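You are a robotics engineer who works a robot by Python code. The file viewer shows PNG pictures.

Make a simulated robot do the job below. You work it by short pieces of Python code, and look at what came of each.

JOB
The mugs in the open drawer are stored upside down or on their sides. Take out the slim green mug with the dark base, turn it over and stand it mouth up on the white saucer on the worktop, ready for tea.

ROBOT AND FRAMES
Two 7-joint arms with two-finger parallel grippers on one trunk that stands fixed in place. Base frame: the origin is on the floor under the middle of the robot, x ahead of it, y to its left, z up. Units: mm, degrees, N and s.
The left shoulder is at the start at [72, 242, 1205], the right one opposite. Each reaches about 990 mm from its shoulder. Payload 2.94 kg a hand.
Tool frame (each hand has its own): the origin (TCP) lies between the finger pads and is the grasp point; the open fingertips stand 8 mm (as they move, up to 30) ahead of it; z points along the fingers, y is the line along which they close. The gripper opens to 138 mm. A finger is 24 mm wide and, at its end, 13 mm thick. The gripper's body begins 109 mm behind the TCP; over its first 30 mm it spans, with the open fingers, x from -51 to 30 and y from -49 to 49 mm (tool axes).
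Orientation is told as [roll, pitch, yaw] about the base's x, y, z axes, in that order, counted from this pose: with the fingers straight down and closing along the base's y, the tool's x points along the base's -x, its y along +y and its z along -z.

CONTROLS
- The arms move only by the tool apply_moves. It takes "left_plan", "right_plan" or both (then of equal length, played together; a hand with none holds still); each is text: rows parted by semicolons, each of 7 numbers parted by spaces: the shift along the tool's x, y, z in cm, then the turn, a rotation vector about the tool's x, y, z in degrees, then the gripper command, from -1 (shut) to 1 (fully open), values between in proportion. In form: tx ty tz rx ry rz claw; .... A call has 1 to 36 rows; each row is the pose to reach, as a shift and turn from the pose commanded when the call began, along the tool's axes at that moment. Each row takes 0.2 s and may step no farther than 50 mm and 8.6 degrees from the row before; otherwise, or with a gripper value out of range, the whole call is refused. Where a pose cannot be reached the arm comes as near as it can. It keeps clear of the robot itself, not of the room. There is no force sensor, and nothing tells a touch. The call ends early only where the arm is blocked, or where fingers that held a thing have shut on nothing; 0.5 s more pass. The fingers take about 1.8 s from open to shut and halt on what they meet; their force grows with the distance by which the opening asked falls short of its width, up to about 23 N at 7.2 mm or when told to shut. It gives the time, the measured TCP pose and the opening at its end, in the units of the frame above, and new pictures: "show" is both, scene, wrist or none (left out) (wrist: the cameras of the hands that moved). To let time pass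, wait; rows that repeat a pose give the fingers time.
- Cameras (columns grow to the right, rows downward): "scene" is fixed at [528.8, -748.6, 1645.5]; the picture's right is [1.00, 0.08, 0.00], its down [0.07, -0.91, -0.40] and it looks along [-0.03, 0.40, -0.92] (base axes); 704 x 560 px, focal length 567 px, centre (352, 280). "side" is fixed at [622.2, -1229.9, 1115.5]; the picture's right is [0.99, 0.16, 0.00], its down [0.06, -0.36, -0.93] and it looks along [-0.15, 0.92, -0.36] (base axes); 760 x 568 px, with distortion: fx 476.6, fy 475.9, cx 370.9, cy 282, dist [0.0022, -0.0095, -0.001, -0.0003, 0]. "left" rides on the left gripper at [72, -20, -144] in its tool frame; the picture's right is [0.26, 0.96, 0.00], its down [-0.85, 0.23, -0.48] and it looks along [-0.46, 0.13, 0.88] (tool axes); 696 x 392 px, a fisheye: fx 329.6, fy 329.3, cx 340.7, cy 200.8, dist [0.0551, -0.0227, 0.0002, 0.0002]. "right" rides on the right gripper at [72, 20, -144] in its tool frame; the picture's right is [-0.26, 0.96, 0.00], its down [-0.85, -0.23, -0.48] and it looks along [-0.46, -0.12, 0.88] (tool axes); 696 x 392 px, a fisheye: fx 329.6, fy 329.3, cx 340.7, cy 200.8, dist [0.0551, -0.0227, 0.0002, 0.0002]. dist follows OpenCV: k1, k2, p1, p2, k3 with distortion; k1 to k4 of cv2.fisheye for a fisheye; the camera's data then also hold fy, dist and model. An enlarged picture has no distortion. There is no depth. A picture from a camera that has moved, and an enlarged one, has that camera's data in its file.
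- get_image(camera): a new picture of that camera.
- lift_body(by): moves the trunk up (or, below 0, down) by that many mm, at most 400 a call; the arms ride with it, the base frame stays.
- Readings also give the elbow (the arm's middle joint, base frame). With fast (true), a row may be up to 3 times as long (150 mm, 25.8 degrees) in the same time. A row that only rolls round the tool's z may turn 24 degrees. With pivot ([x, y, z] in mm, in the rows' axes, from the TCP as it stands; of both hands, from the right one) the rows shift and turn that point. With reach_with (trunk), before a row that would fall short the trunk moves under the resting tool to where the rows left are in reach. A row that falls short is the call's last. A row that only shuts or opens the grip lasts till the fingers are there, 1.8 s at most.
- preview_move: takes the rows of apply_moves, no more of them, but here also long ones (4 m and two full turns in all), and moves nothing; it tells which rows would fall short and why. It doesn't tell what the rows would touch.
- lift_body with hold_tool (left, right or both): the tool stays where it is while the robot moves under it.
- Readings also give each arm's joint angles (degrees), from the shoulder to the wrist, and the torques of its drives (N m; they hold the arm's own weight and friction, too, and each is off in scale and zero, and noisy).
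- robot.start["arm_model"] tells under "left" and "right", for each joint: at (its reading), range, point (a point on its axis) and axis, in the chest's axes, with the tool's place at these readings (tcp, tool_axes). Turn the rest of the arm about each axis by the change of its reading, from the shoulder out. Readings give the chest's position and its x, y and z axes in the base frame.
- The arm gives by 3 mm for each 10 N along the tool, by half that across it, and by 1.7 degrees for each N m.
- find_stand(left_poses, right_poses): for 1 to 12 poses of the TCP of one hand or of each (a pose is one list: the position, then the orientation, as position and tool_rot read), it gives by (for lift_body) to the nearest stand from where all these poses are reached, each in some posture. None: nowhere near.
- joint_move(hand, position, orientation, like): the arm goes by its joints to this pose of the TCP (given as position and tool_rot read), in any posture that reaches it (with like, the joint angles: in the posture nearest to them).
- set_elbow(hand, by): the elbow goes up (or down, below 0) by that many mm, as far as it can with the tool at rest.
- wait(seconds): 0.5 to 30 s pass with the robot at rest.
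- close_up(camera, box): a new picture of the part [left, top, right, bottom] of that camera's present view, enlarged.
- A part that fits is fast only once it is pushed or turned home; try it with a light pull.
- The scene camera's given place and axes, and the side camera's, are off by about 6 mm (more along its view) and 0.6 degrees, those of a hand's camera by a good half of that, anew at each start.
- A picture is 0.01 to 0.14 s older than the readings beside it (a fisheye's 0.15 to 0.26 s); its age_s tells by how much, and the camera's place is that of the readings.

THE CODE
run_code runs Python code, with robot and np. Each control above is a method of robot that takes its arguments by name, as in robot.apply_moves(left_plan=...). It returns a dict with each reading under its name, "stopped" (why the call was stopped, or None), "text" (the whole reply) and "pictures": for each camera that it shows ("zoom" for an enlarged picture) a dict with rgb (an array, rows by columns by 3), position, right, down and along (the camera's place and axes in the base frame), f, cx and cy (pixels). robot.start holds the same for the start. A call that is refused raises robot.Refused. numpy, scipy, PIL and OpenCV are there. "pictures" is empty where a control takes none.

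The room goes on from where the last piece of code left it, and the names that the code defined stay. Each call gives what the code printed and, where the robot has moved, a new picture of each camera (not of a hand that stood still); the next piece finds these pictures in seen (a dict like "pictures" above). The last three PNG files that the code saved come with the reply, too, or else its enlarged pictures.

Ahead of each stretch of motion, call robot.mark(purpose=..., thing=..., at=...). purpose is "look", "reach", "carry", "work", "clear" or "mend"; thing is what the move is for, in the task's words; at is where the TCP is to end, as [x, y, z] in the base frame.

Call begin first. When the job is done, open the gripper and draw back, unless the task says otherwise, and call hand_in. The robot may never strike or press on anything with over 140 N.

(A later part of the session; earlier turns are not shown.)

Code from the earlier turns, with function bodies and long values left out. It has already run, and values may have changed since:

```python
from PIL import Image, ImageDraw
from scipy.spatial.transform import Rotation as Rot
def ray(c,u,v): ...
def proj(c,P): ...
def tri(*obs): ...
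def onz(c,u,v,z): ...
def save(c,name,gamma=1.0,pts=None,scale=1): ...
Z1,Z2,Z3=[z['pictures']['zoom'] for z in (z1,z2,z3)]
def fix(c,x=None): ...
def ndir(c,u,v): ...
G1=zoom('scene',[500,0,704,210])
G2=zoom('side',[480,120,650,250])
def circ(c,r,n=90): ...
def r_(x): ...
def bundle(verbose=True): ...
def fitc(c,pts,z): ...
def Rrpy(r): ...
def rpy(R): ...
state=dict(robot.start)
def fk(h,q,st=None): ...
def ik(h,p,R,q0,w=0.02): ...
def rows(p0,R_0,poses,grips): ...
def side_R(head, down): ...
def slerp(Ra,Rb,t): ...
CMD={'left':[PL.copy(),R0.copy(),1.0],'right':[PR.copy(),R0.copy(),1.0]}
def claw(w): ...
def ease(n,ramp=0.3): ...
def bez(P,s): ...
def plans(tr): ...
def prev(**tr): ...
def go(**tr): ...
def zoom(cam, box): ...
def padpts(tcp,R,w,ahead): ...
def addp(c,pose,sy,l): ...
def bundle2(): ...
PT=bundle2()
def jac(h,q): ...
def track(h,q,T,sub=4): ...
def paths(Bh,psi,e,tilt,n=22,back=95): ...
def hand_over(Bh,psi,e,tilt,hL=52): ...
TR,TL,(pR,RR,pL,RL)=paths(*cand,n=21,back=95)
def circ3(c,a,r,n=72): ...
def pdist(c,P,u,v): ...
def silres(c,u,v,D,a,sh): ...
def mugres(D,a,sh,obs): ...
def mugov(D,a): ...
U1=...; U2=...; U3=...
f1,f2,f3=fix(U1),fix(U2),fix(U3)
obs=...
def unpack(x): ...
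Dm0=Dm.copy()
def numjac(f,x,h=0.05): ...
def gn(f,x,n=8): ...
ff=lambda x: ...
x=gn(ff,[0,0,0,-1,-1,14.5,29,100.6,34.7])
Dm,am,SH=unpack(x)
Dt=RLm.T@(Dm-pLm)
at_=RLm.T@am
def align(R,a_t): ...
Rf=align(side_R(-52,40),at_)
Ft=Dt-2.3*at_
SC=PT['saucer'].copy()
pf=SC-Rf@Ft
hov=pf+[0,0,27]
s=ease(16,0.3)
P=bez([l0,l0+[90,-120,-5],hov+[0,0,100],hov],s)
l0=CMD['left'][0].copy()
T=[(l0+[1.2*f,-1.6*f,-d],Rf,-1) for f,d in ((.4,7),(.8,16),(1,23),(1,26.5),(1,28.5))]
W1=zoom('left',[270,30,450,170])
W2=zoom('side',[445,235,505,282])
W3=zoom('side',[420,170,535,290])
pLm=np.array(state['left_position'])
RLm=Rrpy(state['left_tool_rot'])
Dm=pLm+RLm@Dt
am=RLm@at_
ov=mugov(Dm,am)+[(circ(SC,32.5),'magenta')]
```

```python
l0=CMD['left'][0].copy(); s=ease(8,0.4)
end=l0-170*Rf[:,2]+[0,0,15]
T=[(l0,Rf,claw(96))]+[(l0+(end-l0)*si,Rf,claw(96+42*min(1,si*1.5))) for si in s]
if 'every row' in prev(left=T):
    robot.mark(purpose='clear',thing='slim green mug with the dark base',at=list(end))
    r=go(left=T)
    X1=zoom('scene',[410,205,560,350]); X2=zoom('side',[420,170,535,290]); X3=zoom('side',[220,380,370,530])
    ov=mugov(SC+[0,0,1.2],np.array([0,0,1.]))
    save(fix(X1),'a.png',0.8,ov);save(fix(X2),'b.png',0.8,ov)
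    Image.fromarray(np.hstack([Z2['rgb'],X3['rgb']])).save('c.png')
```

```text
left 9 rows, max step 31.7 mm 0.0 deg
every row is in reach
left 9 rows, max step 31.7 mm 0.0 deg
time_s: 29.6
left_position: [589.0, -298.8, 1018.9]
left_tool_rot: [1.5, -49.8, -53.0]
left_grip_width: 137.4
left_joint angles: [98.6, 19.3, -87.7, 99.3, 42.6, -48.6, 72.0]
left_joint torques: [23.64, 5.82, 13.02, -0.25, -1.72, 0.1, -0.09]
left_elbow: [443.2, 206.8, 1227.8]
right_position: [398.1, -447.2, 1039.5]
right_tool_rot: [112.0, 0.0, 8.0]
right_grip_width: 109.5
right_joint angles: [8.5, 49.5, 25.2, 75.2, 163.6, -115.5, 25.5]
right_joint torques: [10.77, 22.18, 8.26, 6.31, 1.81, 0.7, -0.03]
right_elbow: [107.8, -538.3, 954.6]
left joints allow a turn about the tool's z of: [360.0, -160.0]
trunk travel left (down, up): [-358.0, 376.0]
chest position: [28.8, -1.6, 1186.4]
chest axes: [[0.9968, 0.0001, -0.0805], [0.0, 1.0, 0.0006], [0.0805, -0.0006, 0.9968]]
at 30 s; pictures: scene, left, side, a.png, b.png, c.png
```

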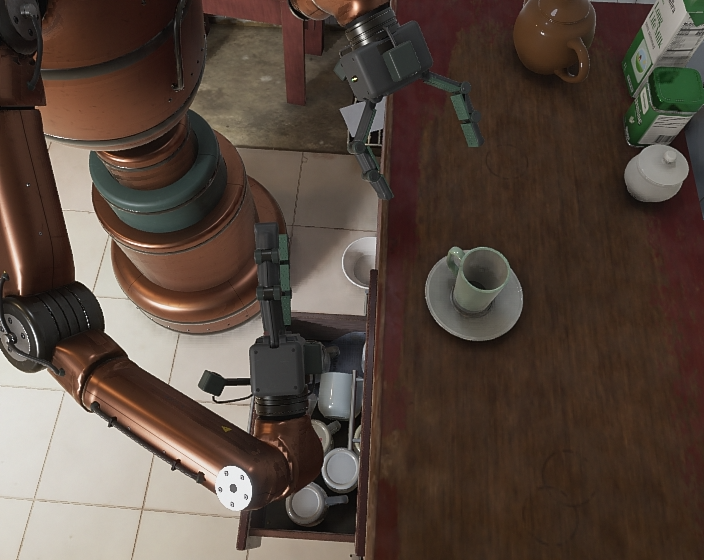

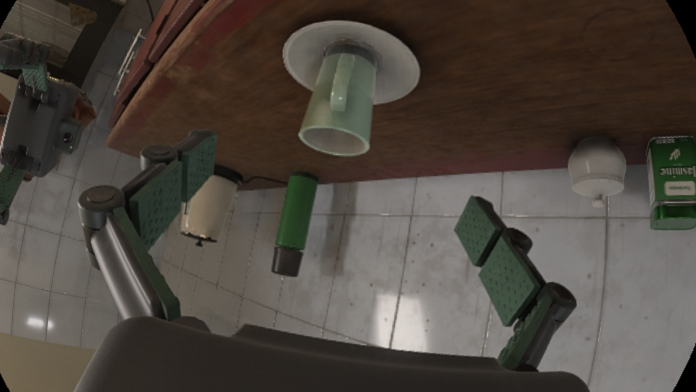

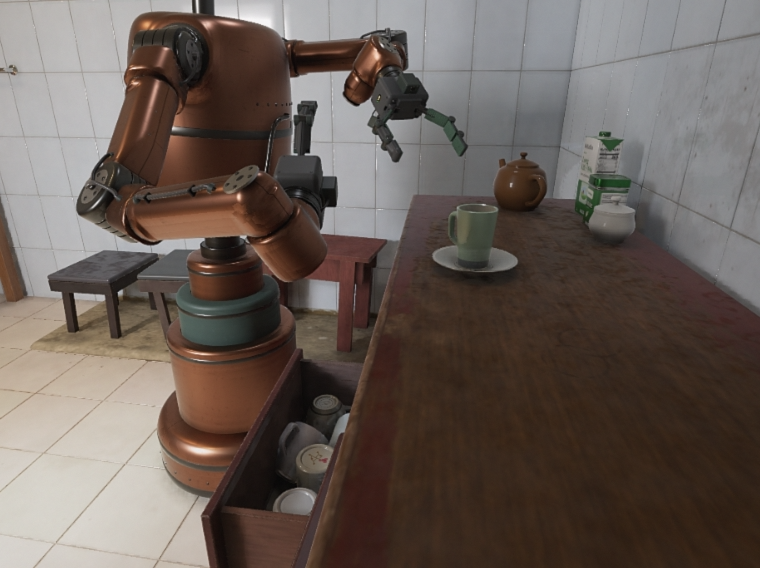

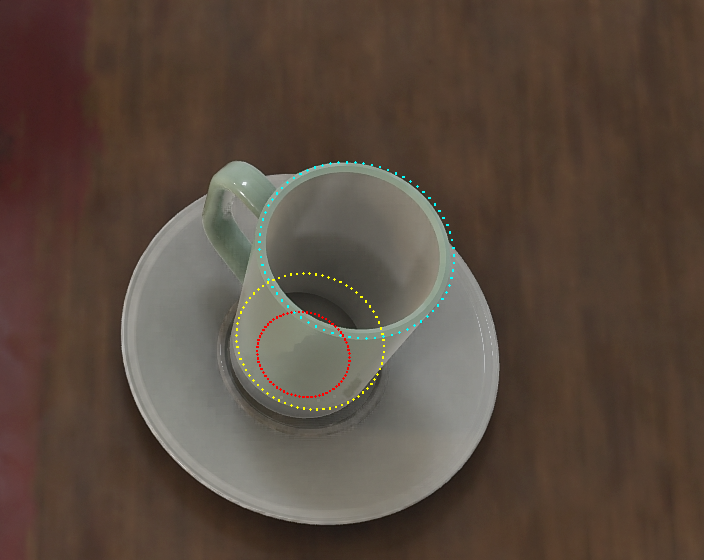

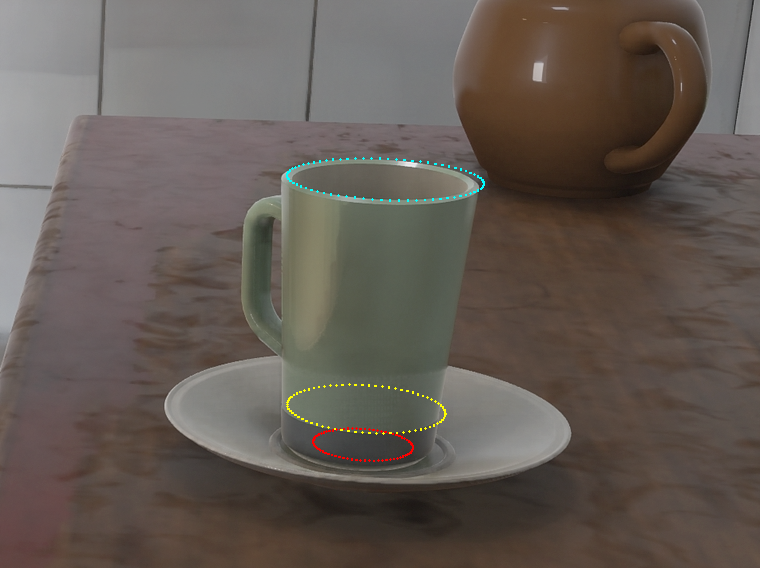

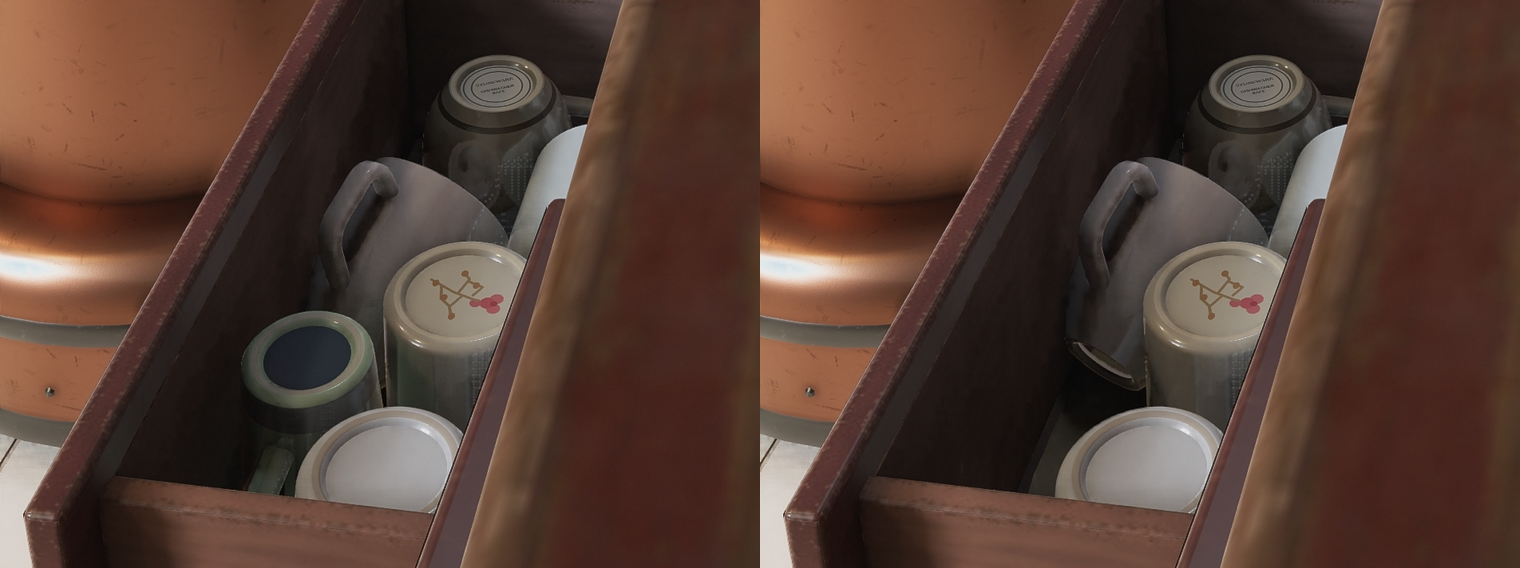

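Request:
hand_in()

```text
Handed in.
```

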